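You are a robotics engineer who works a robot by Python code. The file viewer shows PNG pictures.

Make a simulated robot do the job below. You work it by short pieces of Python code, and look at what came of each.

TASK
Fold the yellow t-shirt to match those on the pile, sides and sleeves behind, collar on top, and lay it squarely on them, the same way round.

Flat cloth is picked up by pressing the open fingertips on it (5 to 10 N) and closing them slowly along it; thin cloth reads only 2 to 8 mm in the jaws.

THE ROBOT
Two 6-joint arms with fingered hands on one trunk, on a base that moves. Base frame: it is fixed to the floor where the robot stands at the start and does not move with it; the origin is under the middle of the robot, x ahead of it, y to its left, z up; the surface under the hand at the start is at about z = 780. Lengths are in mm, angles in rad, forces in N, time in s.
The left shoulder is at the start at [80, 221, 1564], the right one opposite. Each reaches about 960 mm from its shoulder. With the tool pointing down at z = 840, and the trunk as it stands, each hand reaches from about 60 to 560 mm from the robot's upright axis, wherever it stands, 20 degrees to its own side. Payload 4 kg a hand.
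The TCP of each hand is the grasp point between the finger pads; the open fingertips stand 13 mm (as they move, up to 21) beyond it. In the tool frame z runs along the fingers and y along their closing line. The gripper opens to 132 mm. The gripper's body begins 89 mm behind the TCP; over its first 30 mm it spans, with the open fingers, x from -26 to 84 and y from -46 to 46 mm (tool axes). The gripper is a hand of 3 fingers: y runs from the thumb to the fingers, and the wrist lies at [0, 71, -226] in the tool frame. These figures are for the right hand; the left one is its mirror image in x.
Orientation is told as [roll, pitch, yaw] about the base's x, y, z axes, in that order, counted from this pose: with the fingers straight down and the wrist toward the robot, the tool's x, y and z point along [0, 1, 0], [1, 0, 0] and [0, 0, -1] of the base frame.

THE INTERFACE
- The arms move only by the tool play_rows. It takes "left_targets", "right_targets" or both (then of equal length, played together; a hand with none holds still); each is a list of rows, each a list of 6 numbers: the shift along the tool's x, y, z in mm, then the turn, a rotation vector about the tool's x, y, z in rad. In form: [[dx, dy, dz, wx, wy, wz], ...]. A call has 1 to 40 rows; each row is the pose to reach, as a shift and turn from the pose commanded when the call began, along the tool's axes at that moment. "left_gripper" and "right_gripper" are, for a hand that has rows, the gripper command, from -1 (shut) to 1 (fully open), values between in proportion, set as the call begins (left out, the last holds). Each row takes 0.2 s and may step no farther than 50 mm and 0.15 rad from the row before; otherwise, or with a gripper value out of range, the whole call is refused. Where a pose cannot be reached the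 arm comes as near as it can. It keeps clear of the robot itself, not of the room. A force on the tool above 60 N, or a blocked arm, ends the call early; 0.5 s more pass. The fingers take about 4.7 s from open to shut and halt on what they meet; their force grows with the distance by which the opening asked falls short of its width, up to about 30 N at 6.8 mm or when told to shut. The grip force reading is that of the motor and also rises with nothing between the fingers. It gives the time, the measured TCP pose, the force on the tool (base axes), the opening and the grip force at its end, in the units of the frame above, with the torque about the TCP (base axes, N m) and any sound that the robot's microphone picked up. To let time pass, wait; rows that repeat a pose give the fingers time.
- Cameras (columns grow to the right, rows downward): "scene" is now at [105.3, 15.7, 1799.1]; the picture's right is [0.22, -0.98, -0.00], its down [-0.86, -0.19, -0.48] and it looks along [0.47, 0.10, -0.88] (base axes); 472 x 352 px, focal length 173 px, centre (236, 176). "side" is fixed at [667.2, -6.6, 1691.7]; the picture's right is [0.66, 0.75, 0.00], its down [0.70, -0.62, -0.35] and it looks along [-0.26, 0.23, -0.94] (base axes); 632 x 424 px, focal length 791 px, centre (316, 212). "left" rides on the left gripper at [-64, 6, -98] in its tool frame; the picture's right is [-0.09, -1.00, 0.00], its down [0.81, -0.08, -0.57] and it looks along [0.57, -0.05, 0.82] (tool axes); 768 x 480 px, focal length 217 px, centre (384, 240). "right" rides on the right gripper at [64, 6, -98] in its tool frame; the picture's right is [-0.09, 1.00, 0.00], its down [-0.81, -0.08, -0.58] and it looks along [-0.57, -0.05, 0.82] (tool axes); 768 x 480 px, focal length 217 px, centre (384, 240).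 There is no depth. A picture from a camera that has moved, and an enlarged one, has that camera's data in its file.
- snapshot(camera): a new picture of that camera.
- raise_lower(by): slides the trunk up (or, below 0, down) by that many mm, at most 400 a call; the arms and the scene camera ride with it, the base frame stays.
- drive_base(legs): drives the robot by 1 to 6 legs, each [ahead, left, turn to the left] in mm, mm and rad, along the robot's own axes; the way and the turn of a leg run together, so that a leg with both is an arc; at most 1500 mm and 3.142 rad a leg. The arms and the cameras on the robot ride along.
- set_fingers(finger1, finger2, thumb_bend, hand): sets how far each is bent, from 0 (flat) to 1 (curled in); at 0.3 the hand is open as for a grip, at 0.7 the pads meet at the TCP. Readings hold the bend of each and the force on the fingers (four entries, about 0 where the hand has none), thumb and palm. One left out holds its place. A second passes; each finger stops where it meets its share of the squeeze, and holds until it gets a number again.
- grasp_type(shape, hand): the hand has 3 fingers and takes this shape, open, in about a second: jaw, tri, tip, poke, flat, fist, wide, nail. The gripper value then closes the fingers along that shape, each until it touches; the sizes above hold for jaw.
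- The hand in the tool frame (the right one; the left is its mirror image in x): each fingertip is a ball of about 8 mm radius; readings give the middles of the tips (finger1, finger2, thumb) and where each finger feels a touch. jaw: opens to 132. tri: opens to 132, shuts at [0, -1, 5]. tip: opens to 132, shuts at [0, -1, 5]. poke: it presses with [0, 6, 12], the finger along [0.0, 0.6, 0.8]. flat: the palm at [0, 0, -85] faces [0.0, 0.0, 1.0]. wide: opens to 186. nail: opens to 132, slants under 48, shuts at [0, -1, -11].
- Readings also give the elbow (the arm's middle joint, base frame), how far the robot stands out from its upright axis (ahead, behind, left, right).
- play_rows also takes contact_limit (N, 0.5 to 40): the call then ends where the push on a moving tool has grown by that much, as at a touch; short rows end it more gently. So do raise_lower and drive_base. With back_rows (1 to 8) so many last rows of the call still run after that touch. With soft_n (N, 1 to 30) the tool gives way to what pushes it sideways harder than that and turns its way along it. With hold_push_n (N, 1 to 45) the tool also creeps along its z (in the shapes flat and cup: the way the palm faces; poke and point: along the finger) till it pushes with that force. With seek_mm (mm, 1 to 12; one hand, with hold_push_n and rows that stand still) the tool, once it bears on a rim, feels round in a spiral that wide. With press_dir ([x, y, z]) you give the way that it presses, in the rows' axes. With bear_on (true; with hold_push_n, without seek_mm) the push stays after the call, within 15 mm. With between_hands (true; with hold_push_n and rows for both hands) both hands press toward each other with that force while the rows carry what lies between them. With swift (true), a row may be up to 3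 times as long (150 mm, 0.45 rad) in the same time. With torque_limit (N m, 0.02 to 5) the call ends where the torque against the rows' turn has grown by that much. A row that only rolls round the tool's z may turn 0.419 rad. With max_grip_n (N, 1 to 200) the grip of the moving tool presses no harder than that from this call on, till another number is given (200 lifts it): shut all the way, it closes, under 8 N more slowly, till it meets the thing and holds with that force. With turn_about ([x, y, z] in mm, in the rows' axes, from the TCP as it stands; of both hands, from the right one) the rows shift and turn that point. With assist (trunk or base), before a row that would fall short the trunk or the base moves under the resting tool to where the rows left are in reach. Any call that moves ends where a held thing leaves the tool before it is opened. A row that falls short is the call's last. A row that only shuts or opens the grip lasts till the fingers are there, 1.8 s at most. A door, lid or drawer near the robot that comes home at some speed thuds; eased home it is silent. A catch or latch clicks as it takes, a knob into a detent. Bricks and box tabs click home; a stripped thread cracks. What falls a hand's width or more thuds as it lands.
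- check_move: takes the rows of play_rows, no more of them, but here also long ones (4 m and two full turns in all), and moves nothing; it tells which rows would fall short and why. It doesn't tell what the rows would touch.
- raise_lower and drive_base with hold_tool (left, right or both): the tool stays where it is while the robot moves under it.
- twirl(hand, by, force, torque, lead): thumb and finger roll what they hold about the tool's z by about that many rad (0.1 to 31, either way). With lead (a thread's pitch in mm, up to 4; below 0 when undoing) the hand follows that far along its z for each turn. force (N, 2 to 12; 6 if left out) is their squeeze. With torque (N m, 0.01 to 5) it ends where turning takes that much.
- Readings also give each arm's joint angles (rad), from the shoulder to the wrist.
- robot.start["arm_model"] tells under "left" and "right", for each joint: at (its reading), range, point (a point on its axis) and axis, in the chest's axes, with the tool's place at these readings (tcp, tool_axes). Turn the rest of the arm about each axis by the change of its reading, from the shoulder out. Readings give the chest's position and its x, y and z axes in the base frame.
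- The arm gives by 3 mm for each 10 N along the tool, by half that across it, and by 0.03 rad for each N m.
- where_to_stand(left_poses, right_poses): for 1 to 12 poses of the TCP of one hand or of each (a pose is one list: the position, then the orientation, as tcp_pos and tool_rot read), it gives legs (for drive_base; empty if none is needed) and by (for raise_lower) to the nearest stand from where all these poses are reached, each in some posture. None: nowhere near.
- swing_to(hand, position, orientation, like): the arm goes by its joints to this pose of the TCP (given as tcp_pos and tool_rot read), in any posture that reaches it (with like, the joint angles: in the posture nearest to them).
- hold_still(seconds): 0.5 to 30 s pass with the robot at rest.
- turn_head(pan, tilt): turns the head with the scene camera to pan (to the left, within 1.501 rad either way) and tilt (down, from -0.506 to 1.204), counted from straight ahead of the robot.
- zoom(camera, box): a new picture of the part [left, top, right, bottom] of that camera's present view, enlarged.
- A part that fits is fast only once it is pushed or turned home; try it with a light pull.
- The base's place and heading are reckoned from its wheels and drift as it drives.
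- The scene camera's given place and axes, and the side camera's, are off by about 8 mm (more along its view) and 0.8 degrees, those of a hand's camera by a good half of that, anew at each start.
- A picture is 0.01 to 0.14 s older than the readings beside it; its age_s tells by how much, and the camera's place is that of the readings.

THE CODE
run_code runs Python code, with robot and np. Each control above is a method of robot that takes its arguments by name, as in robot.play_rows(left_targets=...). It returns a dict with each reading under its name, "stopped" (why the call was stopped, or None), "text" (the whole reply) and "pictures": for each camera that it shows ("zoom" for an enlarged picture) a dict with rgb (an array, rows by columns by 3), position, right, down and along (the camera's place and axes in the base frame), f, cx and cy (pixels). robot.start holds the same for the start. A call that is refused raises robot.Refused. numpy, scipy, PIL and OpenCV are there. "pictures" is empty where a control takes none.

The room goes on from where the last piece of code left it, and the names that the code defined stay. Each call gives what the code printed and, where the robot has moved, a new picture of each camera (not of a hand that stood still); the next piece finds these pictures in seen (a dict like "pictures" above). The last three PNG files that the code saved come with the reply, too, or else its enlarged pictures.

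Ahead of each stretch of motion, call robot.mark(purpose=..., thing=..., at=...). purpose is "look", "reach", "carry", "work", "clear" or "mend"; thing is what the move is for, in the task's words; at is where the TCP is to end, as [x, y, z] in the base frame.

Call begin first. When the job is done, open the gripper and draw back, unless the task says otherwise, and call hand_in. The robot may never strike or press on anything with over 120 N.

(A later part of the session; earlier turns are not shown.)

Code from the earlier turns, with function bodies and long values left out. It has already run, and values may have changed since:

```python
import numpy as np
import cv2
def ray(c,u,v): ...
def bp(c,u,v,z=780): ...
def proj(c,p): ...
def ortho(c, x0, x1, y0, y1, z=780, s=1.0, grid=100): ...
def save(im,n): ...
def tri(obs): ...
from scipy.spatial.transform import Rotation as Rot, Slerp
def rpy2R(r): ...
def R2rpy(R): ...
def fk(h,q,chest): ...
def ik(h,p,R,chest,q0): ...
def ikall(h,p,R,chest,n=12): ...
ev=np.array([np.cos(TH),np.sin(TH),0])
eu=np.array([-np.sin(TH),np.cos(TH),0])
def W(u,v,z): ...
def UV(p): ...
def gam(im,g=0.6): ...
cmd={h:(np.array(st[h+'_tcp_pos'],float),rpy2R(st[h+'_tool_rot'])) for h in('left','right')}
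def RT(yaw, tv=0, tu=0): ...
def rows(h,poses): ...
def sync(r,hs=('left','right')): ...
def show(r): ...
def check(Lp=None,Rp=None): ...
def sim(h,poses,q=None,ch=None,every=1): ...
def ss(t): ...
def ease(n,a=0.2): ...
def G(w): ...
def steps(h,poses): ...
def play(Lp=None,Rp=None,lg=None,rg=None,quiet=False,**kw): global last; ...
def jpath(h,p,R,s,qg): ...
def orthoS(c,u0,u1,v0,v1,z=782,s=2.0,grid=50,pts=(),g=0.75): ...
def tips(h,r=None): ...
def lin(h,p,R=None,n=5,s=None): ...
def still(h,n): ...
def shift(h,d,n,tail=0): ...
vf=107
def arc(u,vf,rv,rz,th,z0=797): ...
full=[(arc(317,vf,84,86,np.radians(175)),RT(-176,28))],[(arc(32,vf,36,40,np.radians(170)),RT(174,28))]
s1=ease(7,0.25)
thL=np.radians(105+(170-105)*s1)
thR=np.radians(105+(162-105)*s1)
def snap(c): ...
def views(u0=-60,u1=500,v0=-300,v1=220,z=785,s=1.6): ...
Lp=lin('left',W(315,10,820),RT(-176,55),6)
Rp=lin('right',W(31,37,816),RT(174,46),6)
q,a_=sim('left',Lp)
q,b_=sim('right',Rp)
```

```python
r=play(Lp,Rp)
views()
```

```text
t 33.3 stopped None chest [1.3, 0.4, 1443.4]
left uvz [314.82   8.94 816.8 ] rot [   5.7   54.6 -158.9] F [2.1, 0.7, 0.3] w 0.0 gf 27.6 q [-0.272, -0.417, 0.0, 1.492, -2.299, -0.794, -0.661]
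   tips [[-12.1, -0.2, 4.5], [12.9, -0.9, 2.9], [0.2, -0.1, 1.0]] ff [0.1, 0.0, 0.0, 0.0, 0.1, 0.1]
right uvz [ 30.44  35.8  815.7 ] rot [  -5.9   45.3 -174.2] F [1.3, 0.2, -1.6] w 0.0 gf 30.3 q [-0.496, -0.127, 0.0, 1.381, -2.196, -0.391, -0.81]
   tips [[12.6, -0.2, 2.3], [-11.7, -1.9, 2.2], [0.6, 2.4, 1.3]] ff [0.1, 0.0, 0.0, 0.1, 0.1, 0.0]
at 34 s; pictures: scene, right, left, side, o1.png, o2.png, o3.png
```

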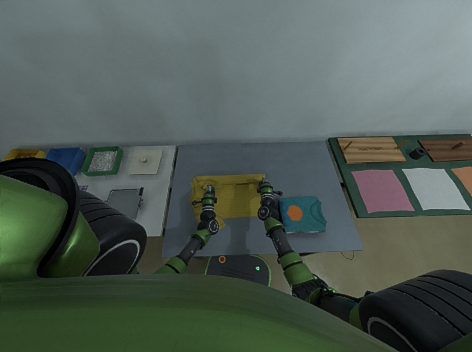

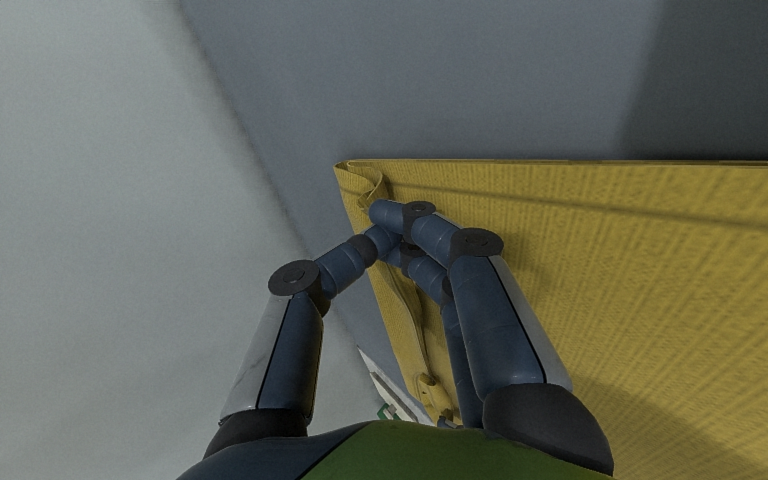

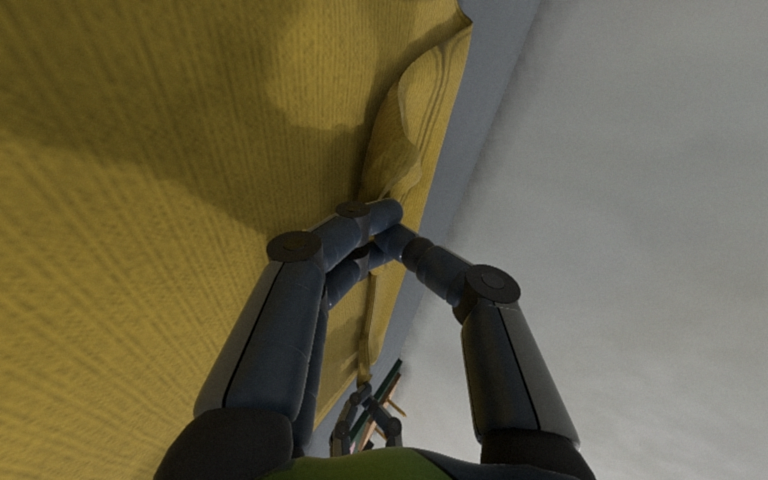

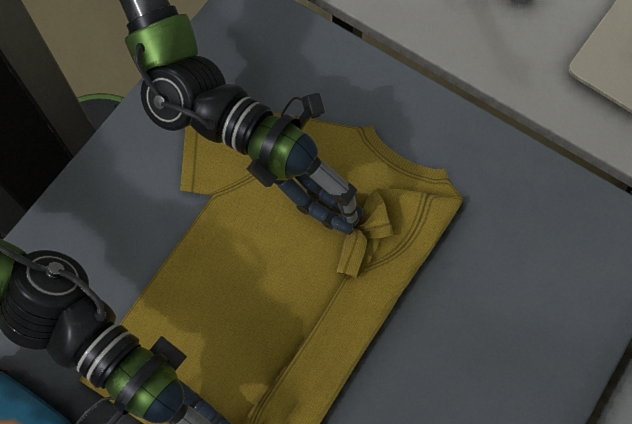

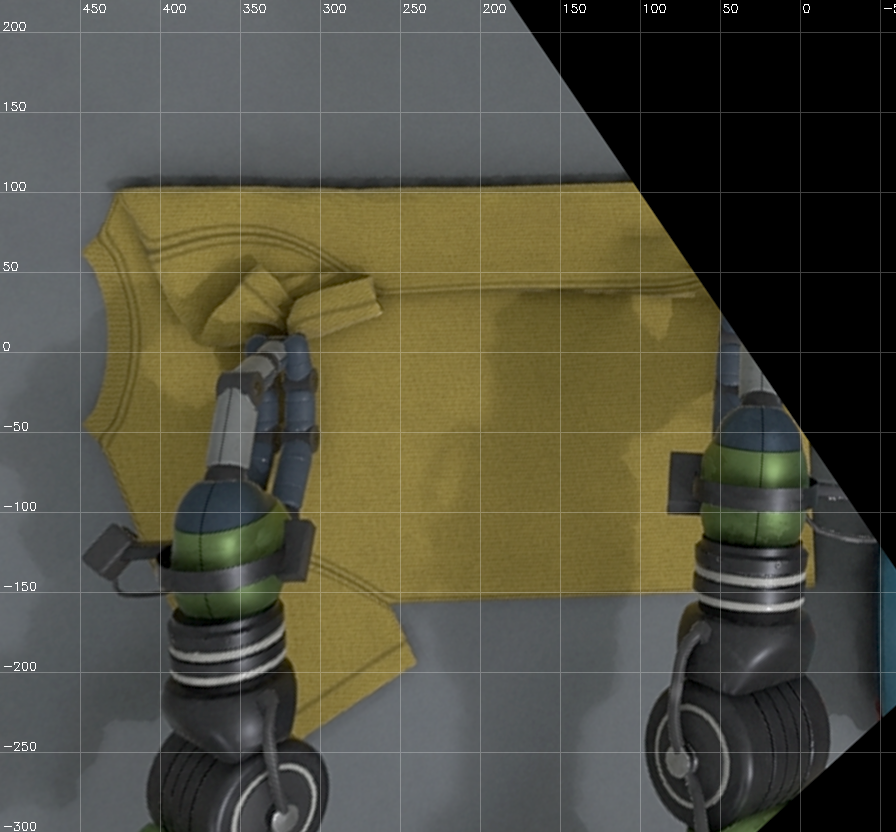

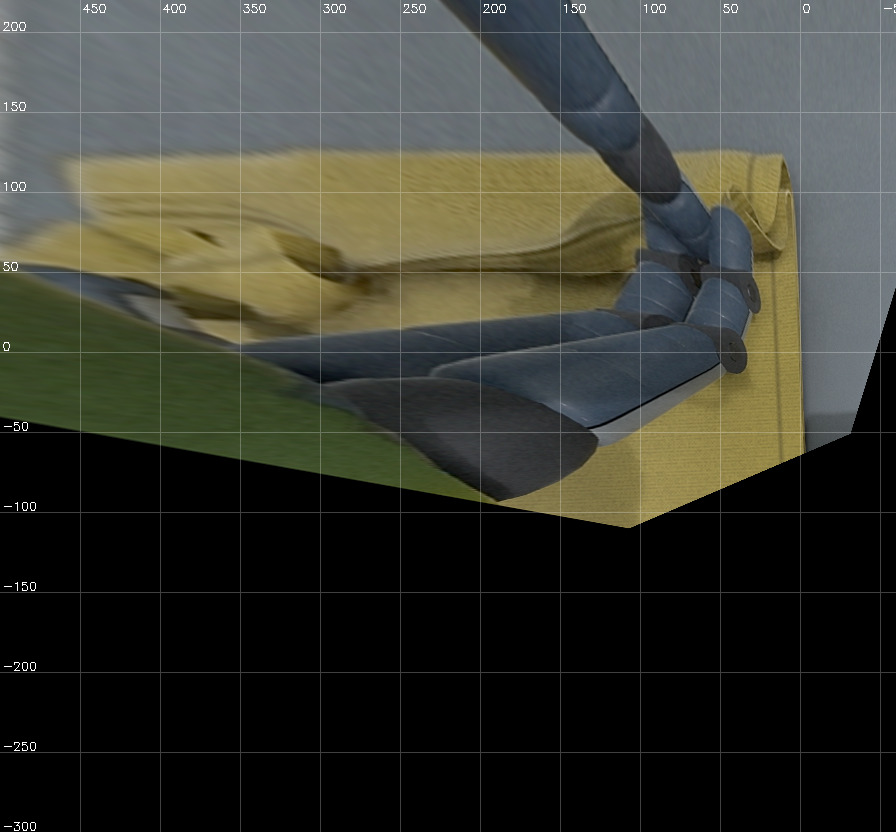

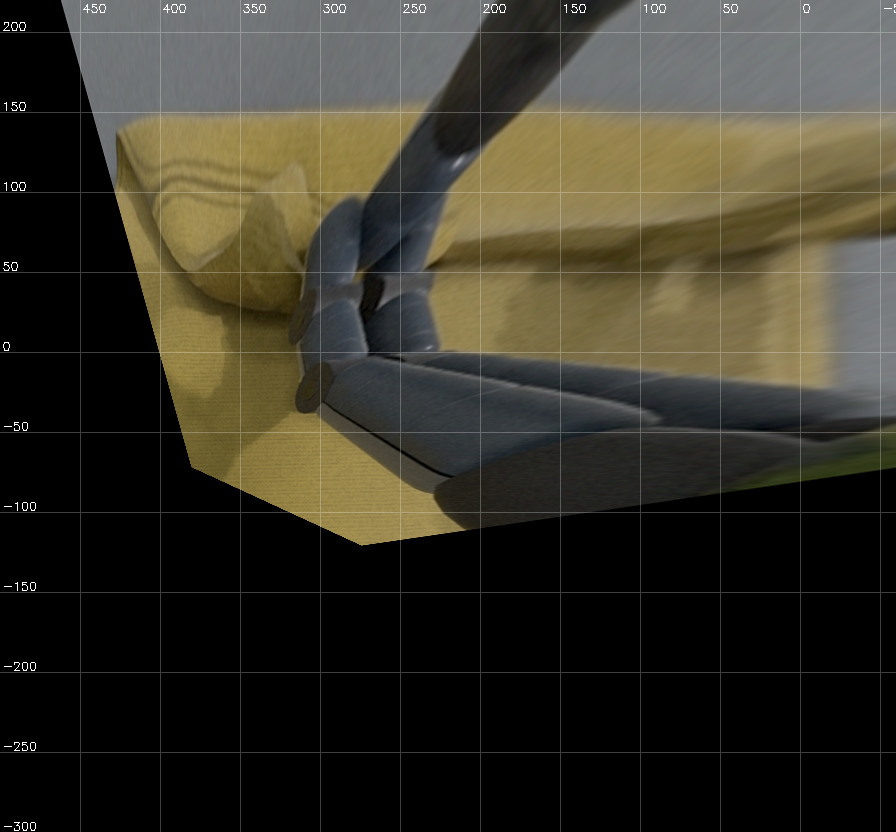

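```python
r=play(lin('left',W(315,-4,820),n=3),lin('right',W(30,29,816),n=3),quiet=True)
robot.mark(purpose='clear',thing='yellow t-shirt: far flap',at=[float(x) for x in W(315,-70,850)])
Lp=still('left',2)+lin('left',W(315,-70,848),RT(-176,42),6)
Rp=still('right',2)+lin('right',W(28,-30,846),RT(174,36),6)
r=play(Lp,Rp,G(18),G(18))
views()
```

```text
t 38.4 stopped None chest [0.7, 0.4, 1443.4]
left uvz [315.02 -70.95 845.4 ] rot [   3.6   41.8 -160.3] F [2.2, 0.2, 0.6] w 18.2 gf 0.0 q [-0.517, -0.628, 0.0, 1.854, -1.705, -0.812, -1.182]
   tips [[-12.8, 17.2, 5.1], [11.6, 17.0, 5.1], [-0.8, -18.1, 3.8]] ff [0.1, 0.2, 0.0, 0.0, 0.0, 0.1]
right uvz [ 27.92 -31.68 845.7 ] rot [  -4.3   35.5 -173.5] F [0.8, 0.7, -1.5] w 17.9 gf 0.0 q [-0.531, -0.3, 0.0, 1.728, -1.243, -0.367, -1.766]
   tips [[11.6, 16.3, 5.7], [-12.0, 16.8, 5.1], [0.1, -17.1, 3.0]] ff [0.0, 0.1, 0.1, 0.0, 0.0, 0.0]
at 38 s; pictures: scene, right, left, side, o1.png, o2.png, o3.png
```

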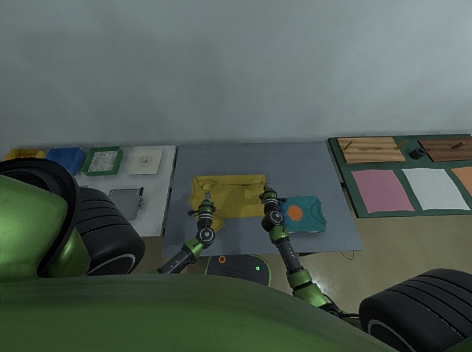

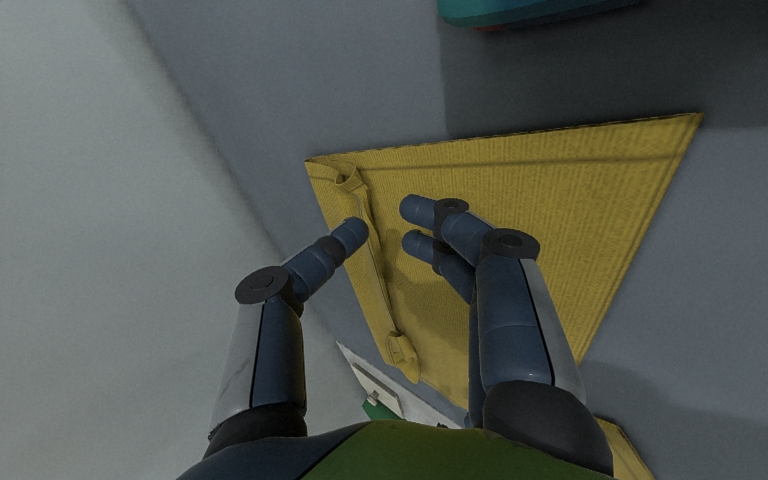

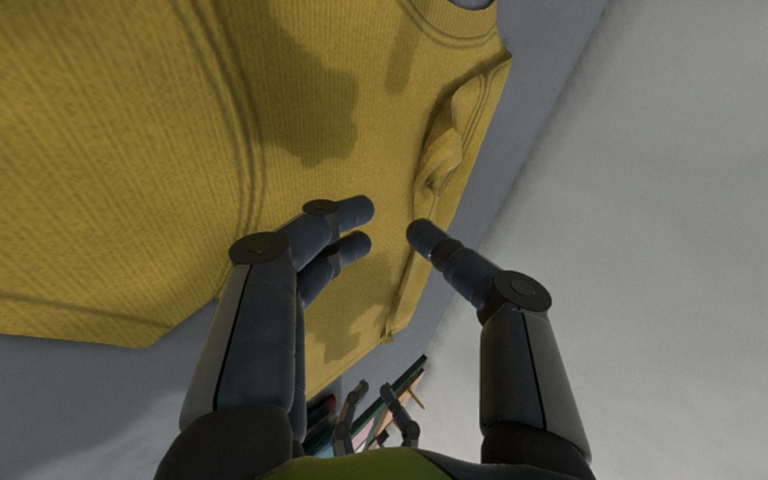

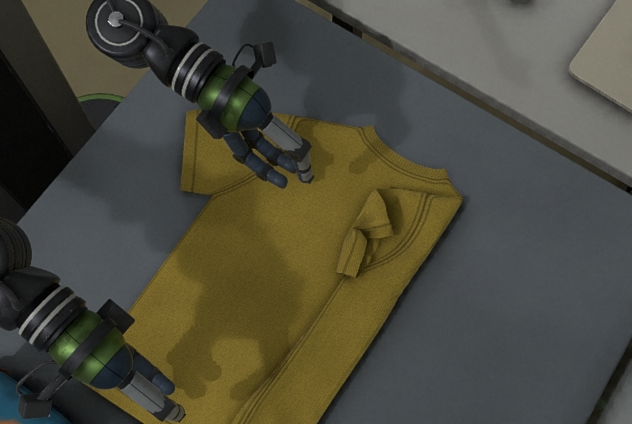

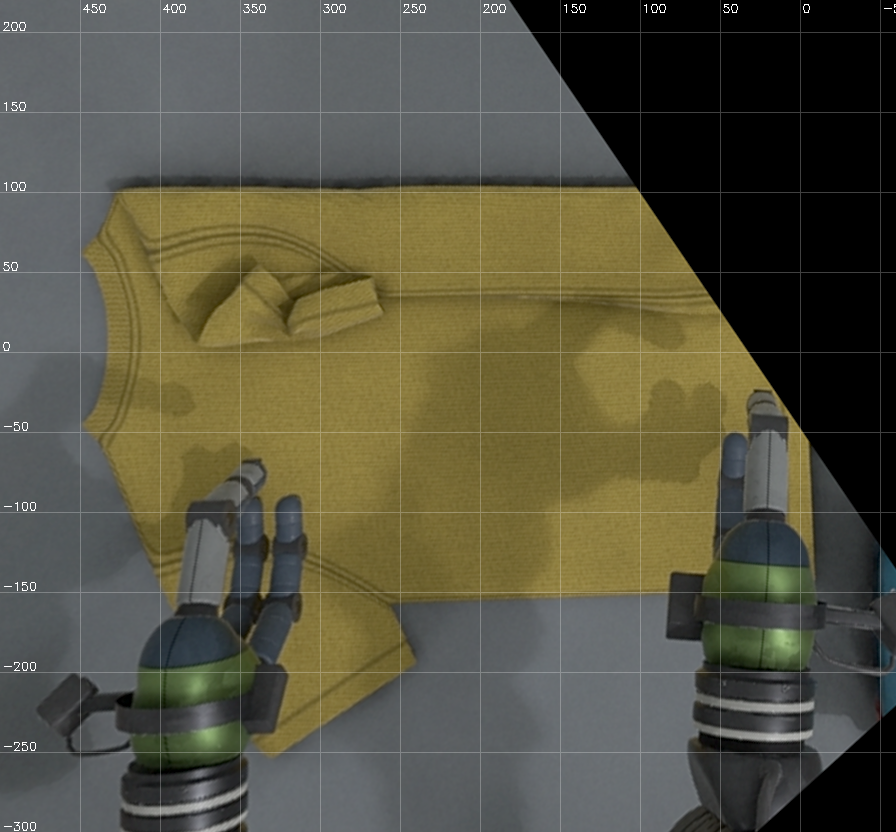

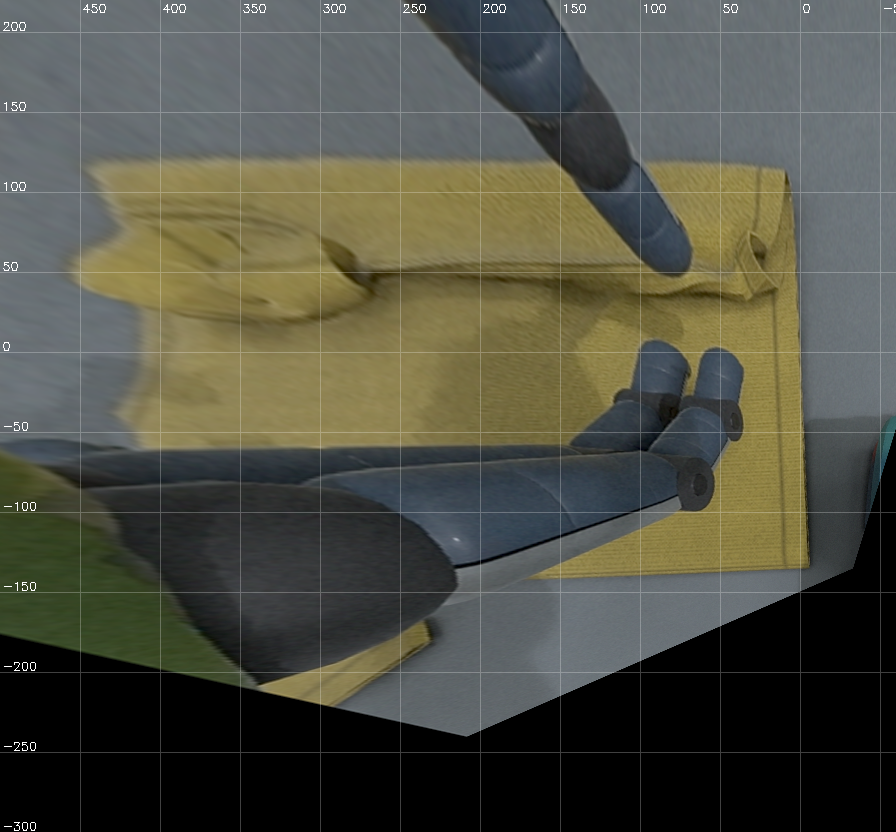

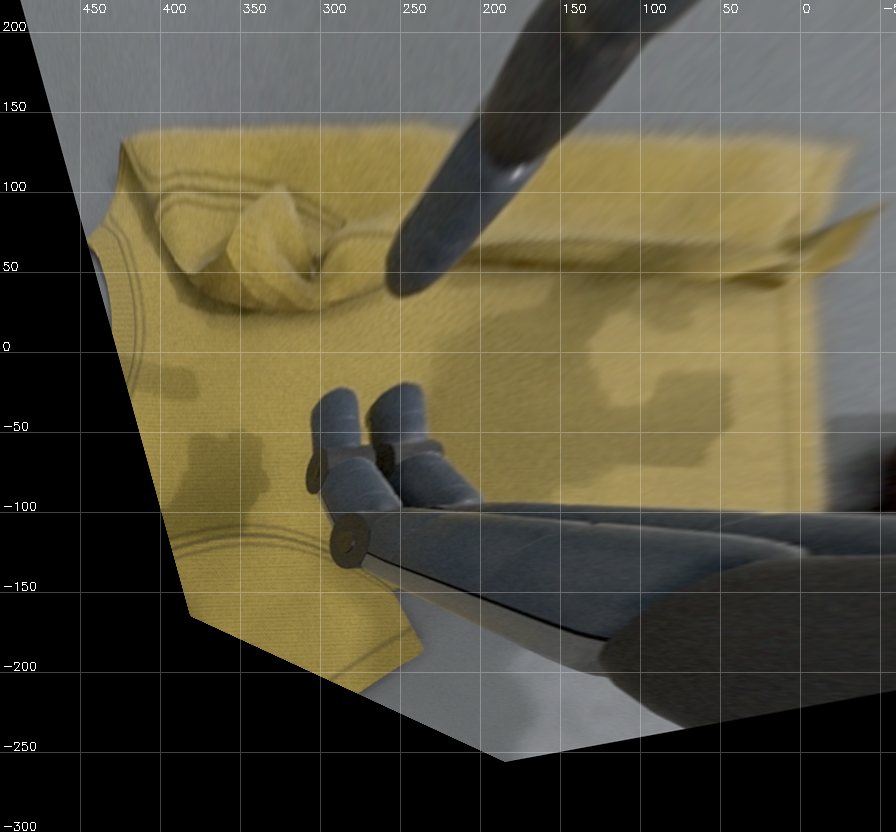

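```python
za=robot.zoom(camera='side',box=[310,170,440,290])['pictures']['zoom']
zb=robot.zoom(camera='left',box=[370,70,530,230])['pictures']['zoom']
zc=robot.zoom(camera='right',box=[290,140,418,220])['pictures']['zoom']
```

```text
at 38 s; pictures: 064_zoom.png, 065_zoom.png, 066_zoom.png
```

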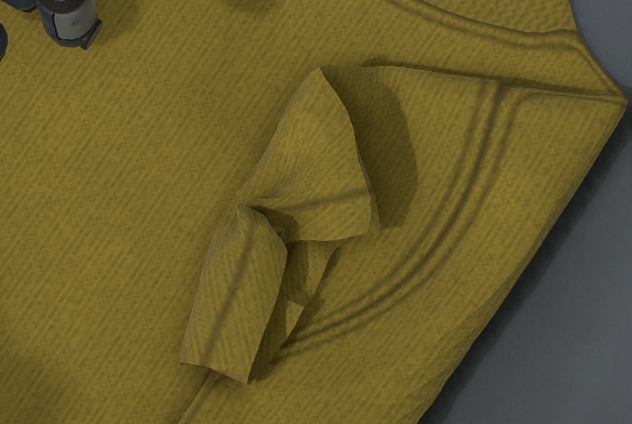

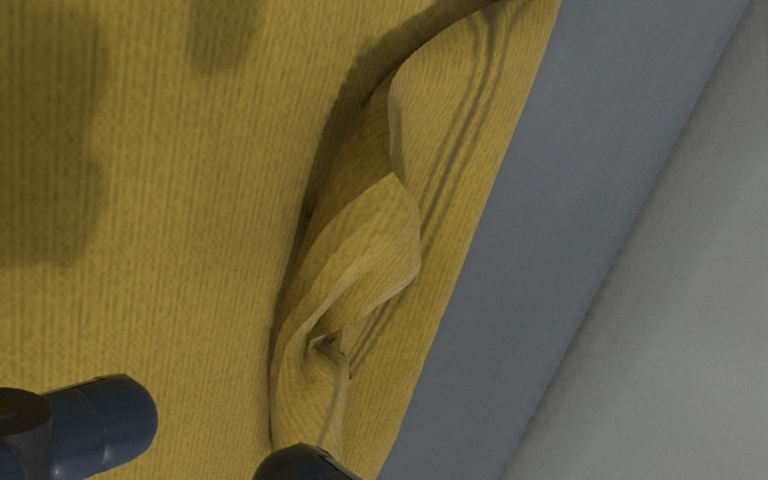

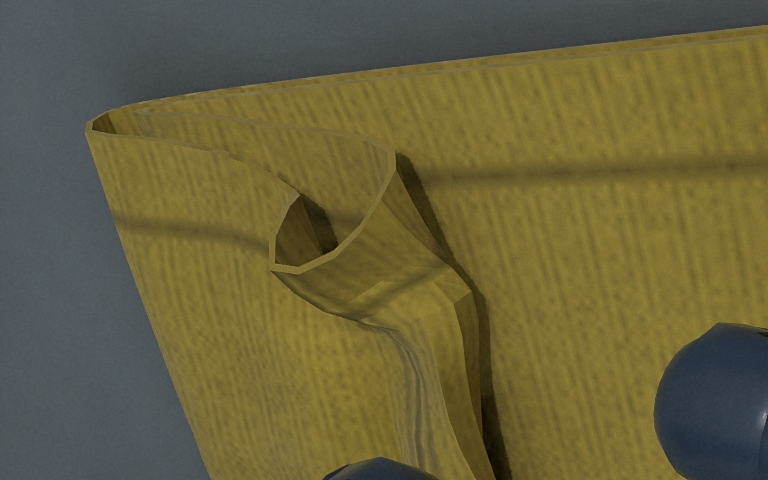

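```python
sd=snap('side')
for h in('left','right'):
    for t in tips(h): print(h,t,proj(sd,W(*t)))
zs1=robot.zoom(camera='side',box=[240,130,345,200])['pictures']['zoom']
zs2=robot.zoom(camera='side',box=[110,354,215,424])['pictures']['zoom']
for z_,h,n in((zs1,'left','o1.png'),(zs2,'right','o2.png')):
    im=gam(z_['rgb']).copy()
    for t in tips(h):
        q=proj(z_,W(*t));cv2.circle(im,(int(q[0]),int(q[1])),int(8*z_['f']/900),(255,0,0),1)
    save(im,n)
for n,a_,b_ in [('top corner',(378,230),(420,265)),('top corner b',(378,230),(393,173)),('bend',(320,68),(392,85)),('dent',(245,207),(311,343)),('seam',(500,82),(493,5))]:
    p,e=tri([(za,*a_),(zb,*b_)]);print(n,UV(p),e)
lc=snap('left');rc=snap('right')
p,e=tri([(zc,272,270),(lc,393,342)]);print('hem tip',UV(p),e)
```

```text
left [326.57 -80.99 829.54] [294.78 169.74]
left [302.24 -79.53 830.81] [283.99 185.61]
left [317.11 -55.03 854.61] [308.11 178.85]
right [ 18.14 -42.55 830.9 ] [159.13 407.8 ]
right [ 41.66 -41.17 832.53] [173.48 389.76]
right [ 25.94 -16.15 853.19] [179.93 413.5 ]
top corner [333.57  57.52 807.2 ] [3.5, 3.5]
top corner b [348.85  56.65 785.  ] [11.0, 11.0]
bend [374.82   9.89 808.2 ] [6.4, 6.4]
dent [314.    15.44 804.7 ] [1.4, 1.4]
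seam [402.03  61.75 800.7 ] [0.6, 0.6]
hem tip [ 22.08  48.85 806.6 ] [0.7, 0.7]
at 38 s; pictures: o1.png, o2.png
```

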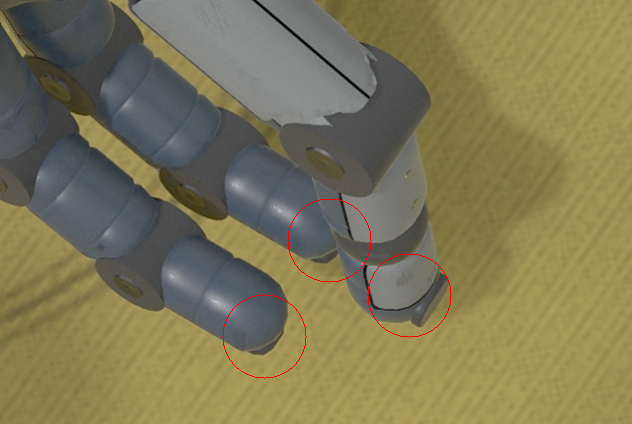

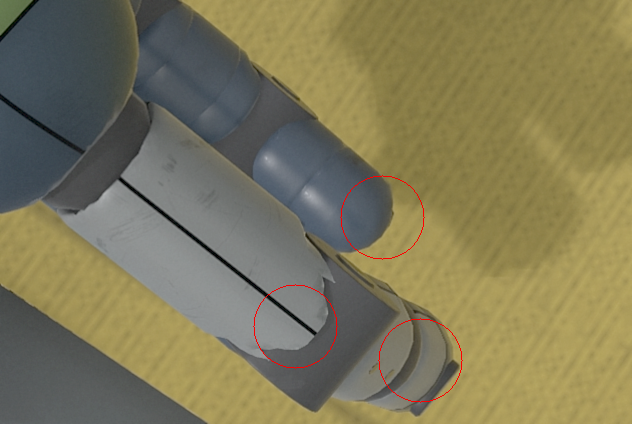

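```python
def fixside(c):
    c=dict(c);c['position']=c['position']+5.5*ev+c['along']*12-1.0*eu;return c
_snap=snap
def snap(c):
    p=robot.snapshot(camera=c)['pictures'][c]
    return fixside(p) if c=='side' else p
for h in('left','right'):
    for t in tips(h): print(h,proj(fixside(sd),W(*t))-proj(sd,W(*t)))
from scipy.interpolate import PchipInterpolator
def via(h,keys,ns):
    # keys: list of (p,R); ns: rows per leg; smooth through the keys
    ks=[cmd[h]]+list(keys);T=np.r_[0,np.cumsum(ns)].astype(float)
    Tp=np.r_[-1,T,T[-1]+1]
    Pp=np.array([ks[0][0]]+[k[0] for k in ks]+[ks[-1][0]])
    Wv=np.array([Rot.from_matrix(k[1]@ks[0][1].T).as_rotvec() for k in [ks[0]]+ks+[ks[-1]]])
    f=PchipInterpolator(Tp,Pp);g=PchipInterpolator(Tp,Wv)
    return [(f(t),Rot.from_rotvec(g(t)).as_matrix()@ks[0][1]) for t in range(1,int(T[-1])+1)]
def thumb_at(u,v,z,R,w): return (W(u,v,z)-R@np.array([0,-(w/2+8.5),3.2]),R)
RL=RT(-176,-12);RR=RT(174,-12)
Lp=via('left',[thumb_at(332,70,846,RT(-176,0),76),thumb_at(332,88,822,RL,76),thumb_at(331,80,801,RL,76),thumb_at(324,-55,798,RL,76),thumb_at(323,-75,825,RL,76)],[8,3,3,12,3])
Rp=via('right',[thumb_at(20,72,846,RT(174,0),76),thumb_at(20,90,822,RR,76),thumb_at(20,84,800,RR,76),thumb_at(18,8,797,RR,76),thumb_at(18,-15,825,RR,76)],[8,3,3,12,3])
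print(steps('left',Lp),steps('right',Rp))
sim('left',Lp,every=4);sim('right',Rp,every=4)
tx=robot.check_move(left_targets=rows('left',Lp),right_targets=rows('right',Rp))['text'];print(tx)
```

```text
left [-3.63 -3.6 ]
left [-3.79 -3.45]
left [-3.6  -3.62]
right [-5.8  -0.99]
right [-5.58 -1.21]
right [-5.7  -0.94]
(np.float64(16.000781635373468), 0.12123389136197626) (np.float64(16.494142877134387), 0.10406352211358211)
left 0 err 0.0 [-0.46 -0.62  1.87 -1.67 -0.74 -1.24] tcp [316. -67. 848.] wrist [ 311. -267.  973.]
left 4 err 0.0 [-0.09 -0.42  1.96 -0.57 -0.65 -2.43] tcp [324. -15. 849.] wrist [ 319. -154. 1040.]
left 8 err 0.0 [ 0.05 -0.08  1.78 -0.17 -1.13 -2.85] tcp [329.  32. 847.] wrist [ 324.  -18. 1078.]
left 12 err 0.0 [ 0.07  0.02  1.61 -0.14 -1.16 -2.87] tcp [328.  39. 818.] wrist [ 323.   17. 1054.]
left 16 err 0.0 [ 0.05 -0.05  1.67 -0.15 -1.16 -2.85] tcp [326.  12. 812.] wrist [ 321.  -10. 1048.]
left 20 err 0.0 [ 0.01 -0.19  1.8  -0.17 -1.16 -2.8 ] tcp [324. -40. 811.] wrist [ 319.  -62. 1047.]
left 24 err 0.0 [-0.05 -0.31  1.91 -0.2  -1.15 -2.74] tcp [321. -91. 811.] wrist [ 316. -113. 1046.]
left 28 err 0.0 [-0.09 -0.39  2.04 -0.21 -1.21 -2.71] tcp [ 320. -120.  838.] wrist [ 315. -142. 1073.]
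right 0 err 0.0 [-0.51 -0.28  1.72 -1.15 -0.36 -1.86] tcp [ 28. -28. 846.] wrist [  35. -215.  991.]
right 4 err 0.0 [-0.45 -0.09  1.7  -0.37 -0.69 -2.66] tcp [ 26.   0. 848.] wrist [  34. -131. 1045.]
right 8 err 0.0 [-0.39  0.22  1.44 -0.17 -1.07 -2.86] tcp [ 25.  34. 847.] wrist [  32.  -17. 1078.]
right 12 err 0.0 [-0.38  0.33  1.2  -0.15 -1.07 -2.87] tcp [ 25.  42. 817.] wrist [  32.   20. 1053.]
right 16 err 0.0 [-0.39  0.29  1.25 -0.15 -1.07 -2.86] tcp [ 25.  27. 811.] wrist [  32.    5. 1047.]
right 20 err 0.0 [-0.39  0.21  1.35 -0.15 -1.1  -2.86] tcp [ 24.   1. 810.] wrist [  31.  -21. 1045.]
right 24 err 0.0 [-0.4   0.12  1.46 -0.15 -1.12 -2.86] tcp [ 23. -29. 810.] wrist [  30.  -51. 1045.]
right 28 err 0.0 [-0.41  0.04  1.64 -0.15 -1.22 -2.86] tcp [ 23. -60. 838.] wrist [  30.  -81. 1073.]
every row is in reach
left fingertips at the last pose, as now bent (base frame): [[310.0, 215.0, 834.0], [318.0, 192.0, 833.0], [347.0, 214.0, 827.0]]
right fingertips at the last pose, as now bent (base frame): [[446.0, -78.0, 836.0], [443.0, -54.0, 836.0], [478.0, -61.0, 830.0]]
at 38 s; pictures: scene, side
```

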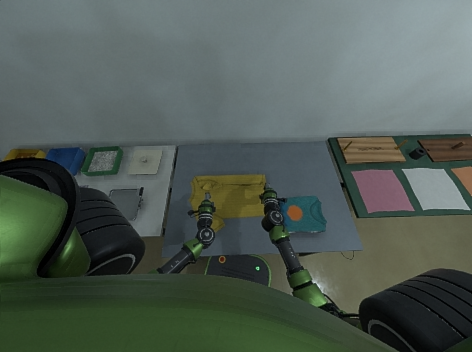

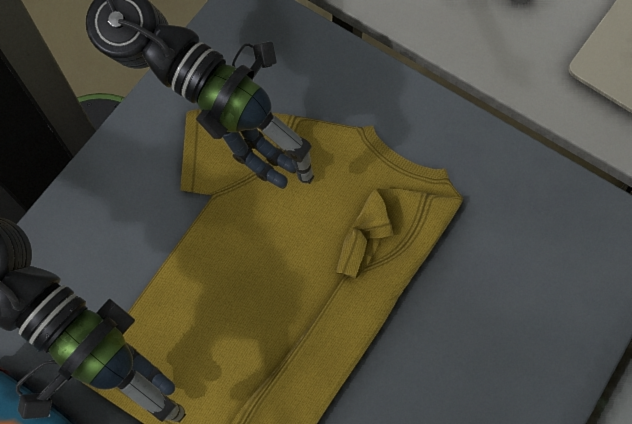

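```python
robot.mark(purpose='mend',thing='yellow t-shirt: smooth the curled cuff and hem corner',at=[float(x) for x in Lp[25][0]])
r=play(Lp[:21],Rp[:21],G(76),G(76))
za=robot.zoom(camera='side',box=[270,130,450,290])['pictures']['zoom']
```

```text
t 43.1 stopped None chest [2.0, 0.5, 1443.4]
left uvz [323.57 -40.73 808.3 ] rot [  -0.8  -12.1 -161.7] F [1.1, 0.4, 1.4] w 76.4 gf 0.1 q [0.005, -0.199, 0.0, 1.812, -0.171, -1.152, -2.8]
   tips [[-12.2, 45.7, 5.1], [11.7, 46.8, 5.2], [0.0, -46.8, 4.3]] ff [0.1, 0.0, 0.1, 0.0, 0.0, 0.0]
right uvz [ 23.14   0.64 809.4 ] rot [   1.5  -12.1 -172.1] F [0.4, -0.2, 1.1] w 75.6 gf 0.1 q [-0.396, 0.195, 0.0, 1.377, -0.157, -1.107, -2.857]
   tips [[11.7, 44.7, 5.5], [-12.4, 45.9, 4.9], [-0.6, -46.8, 4.3]] ff [0.1, 0.0, 0.0, 0.0, 0.0, 0.1]
at 43 s; pictures: scene, right, left, side, 075_zoom.png
```

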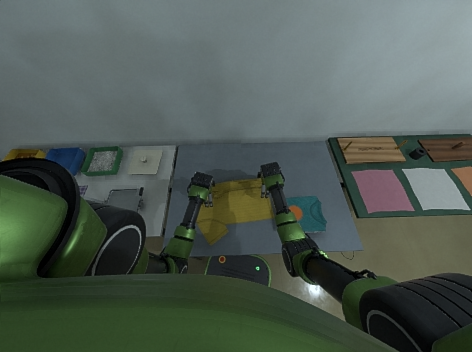

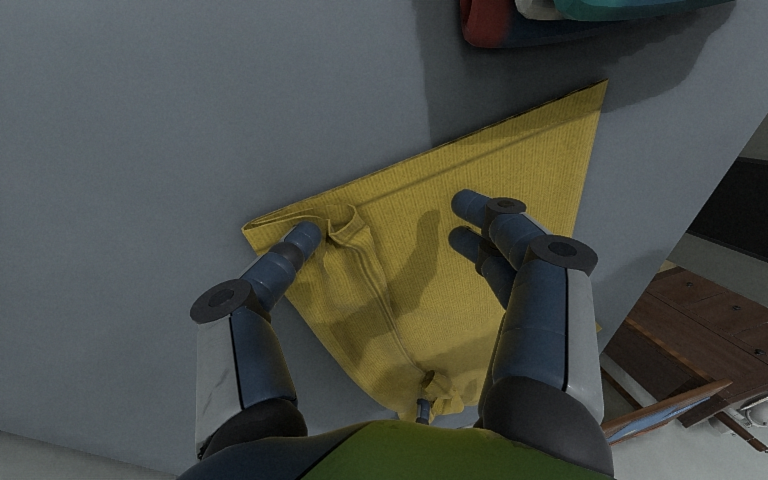

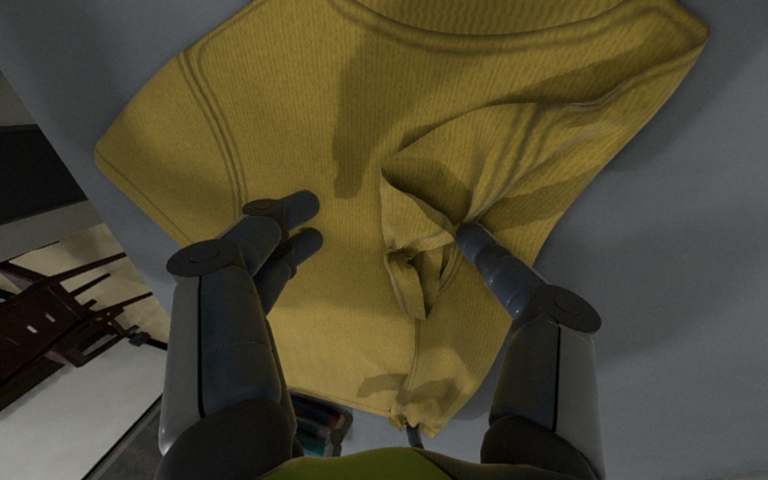

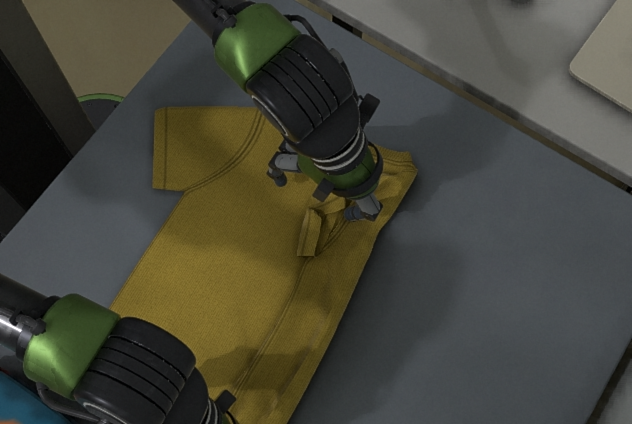

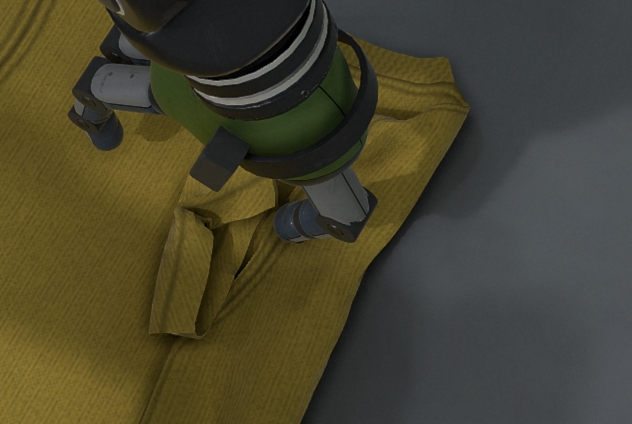

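```python
print(tips('left'),tips('right'))
r=play(lin('left',W(322,-32,845),RT(-176,0),4),lin('right',W(23,12,845),RT(174,0),4),G(40),G(34))
views(v0=-340,v1=160)
```

```text
[[332.53 -87.21 813.05]
 [308.61 -86.66 812.86]
 [326.85   4.01 794.29]] [[ 16.3  -45.19 813.68]
 [ 40.39 -43.71 813.91]
 [ 18.69  45.28 795.38]]
t 44.7 stopped None chest [2.3, 0.5, 1443.4]
left uvz [322.07 -32.76 842.3 ] rot [   0.    -0.2 -161.7] F [0.5, -0.2, -0.2] w 39.9 gf 0.1 q [-0.037, -0.305, 0.0, 1.97, -0.265, -1.016, -2.723]
   tips [[-12.1, 27.8, 4.4], [12.3, 27.7, 5.6], [0.2, -29.0, 3.8]] ff [0.1, 0.1, 0.0, 0.1, 0.0, 0.0]
right uvz [ 23.18  11.89 844.4 ] rot [   0.1   -0.4 -172. ] F [0.0, 0.2, -0.2] w 31.9 gf 0.0 q [-0.408, 0.091, 0.0, 1.585, -0.202, -1.009, -2.824]
   tips [[12.6, 23.4, 5.4], [-12.8, 23.1, 5.2], [0.0, -22.8, 2.7]] ff [0.0, 0.1, 0.0, 0.0, 0.0, 0.1]
at 45 s; pictures: scene, right, left, side, o1.png, o2.png, o3.png
```

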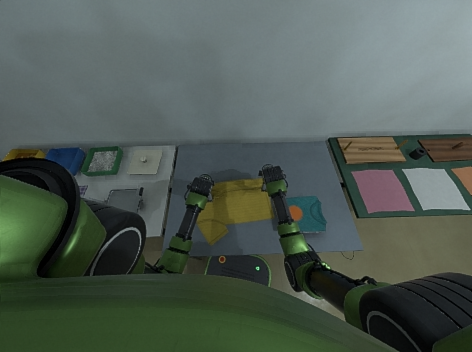

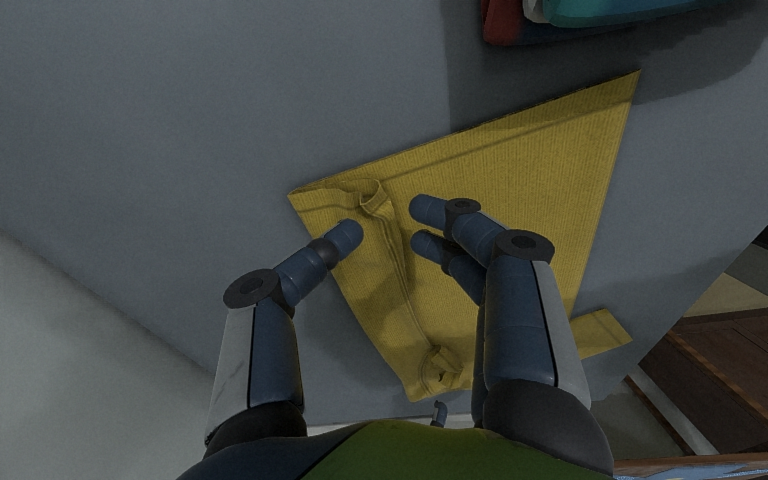

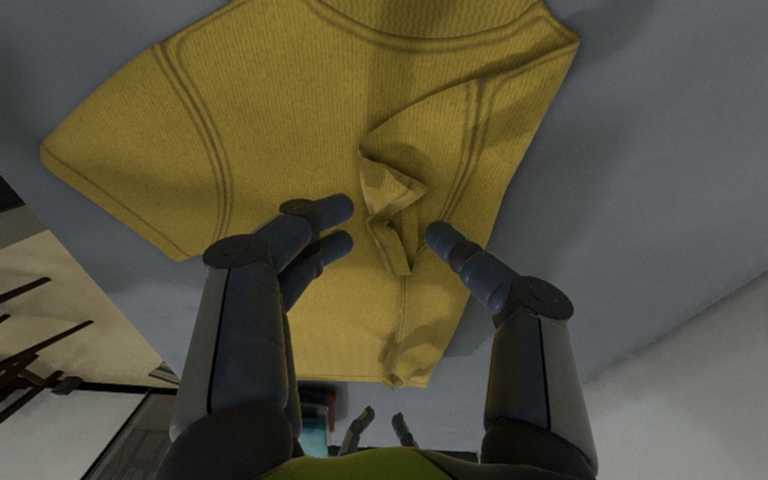

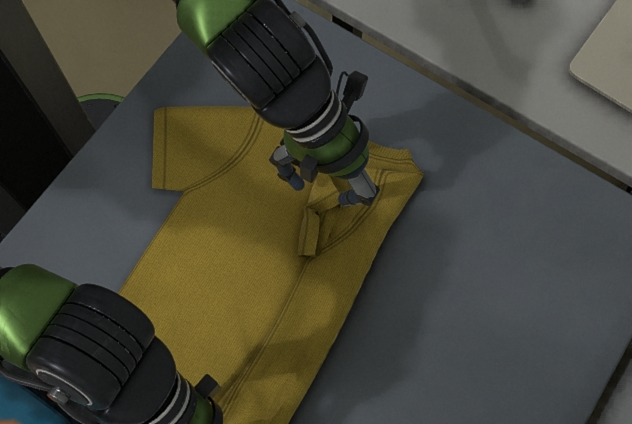

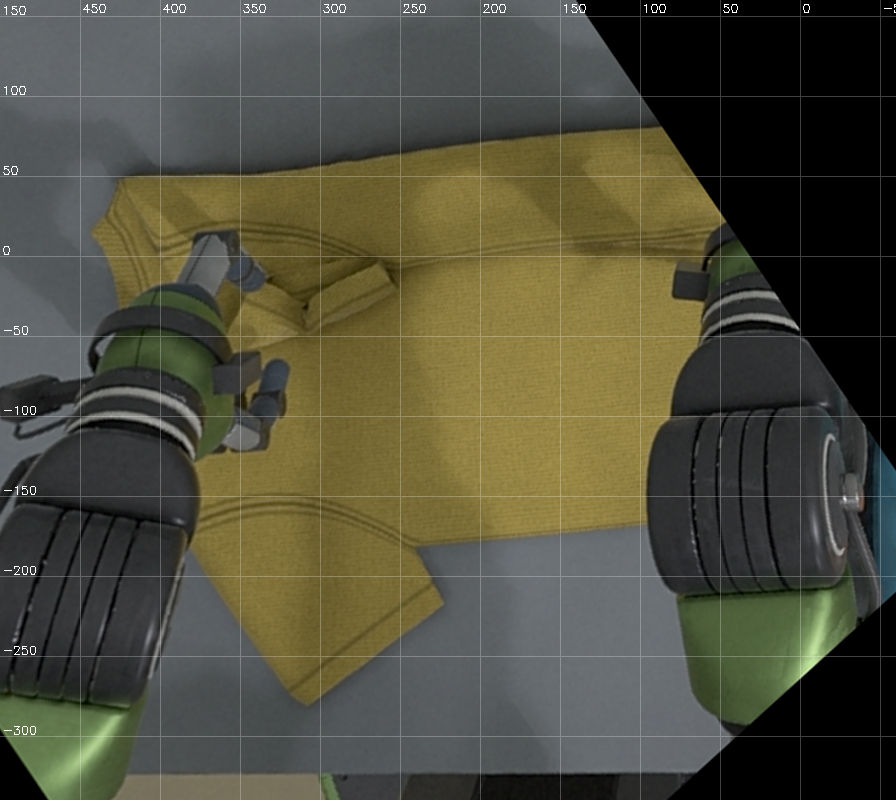

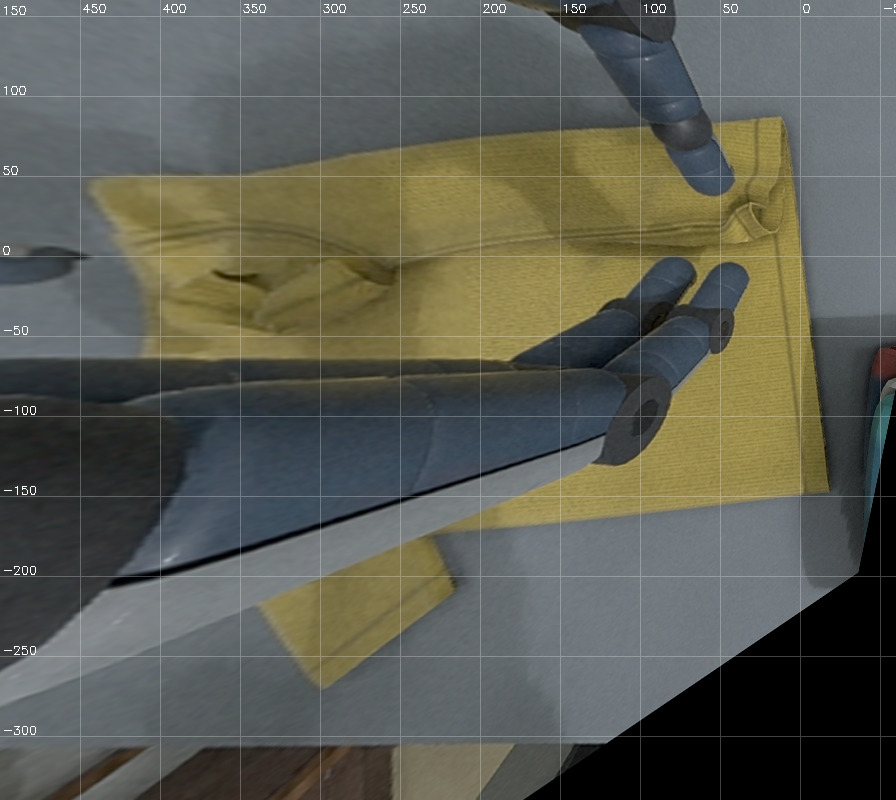

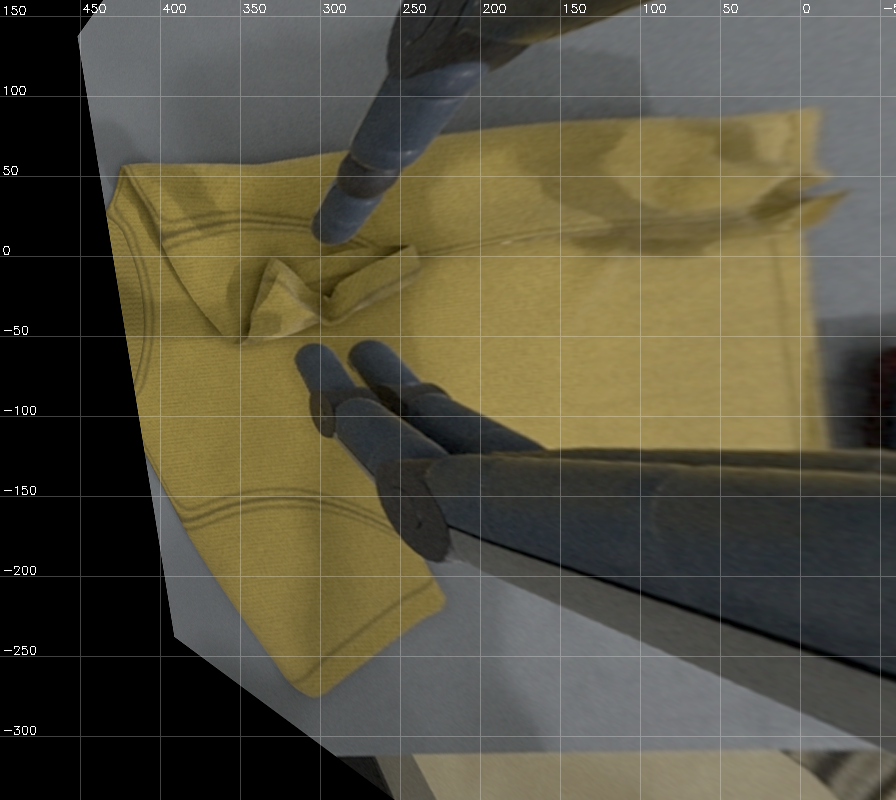

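```python
za=fixside(robot.zoom(camera='side',box=[275,165,410,270])['pictures']['zoom'])
zb=robot.zoom(camera='left',box=[300,130,540,290])['pictures']['zoom']
zc=robot.zoom(camera='right',box=[280,155,420,245])['pictures']['zoom']
zd=robot.zoom(camera='left',box=[340,335,468,415])['pictures']['zoom']
ze=robot.zoom(camera='right',box=[380,330,508,410])['pictures']['zoom']
def side_by(ims,n,g=0.7):
    h=max(i.shape[0] for i in ims)
    save(gam(np.hstack([np.pad(i,((0,h-i.shape[0]),(0,0),(0,0))) for i in ims]),g),n)
side_by([za['rgb']],'o1.png');side_by([zb['rgb'],ze['rgb']],'o2.png');side_by([zc['rgb'],zd['rgb']],'o3.png')
```

```text
at 45 s; pictures: o1.png, o2.png, o3.png
```

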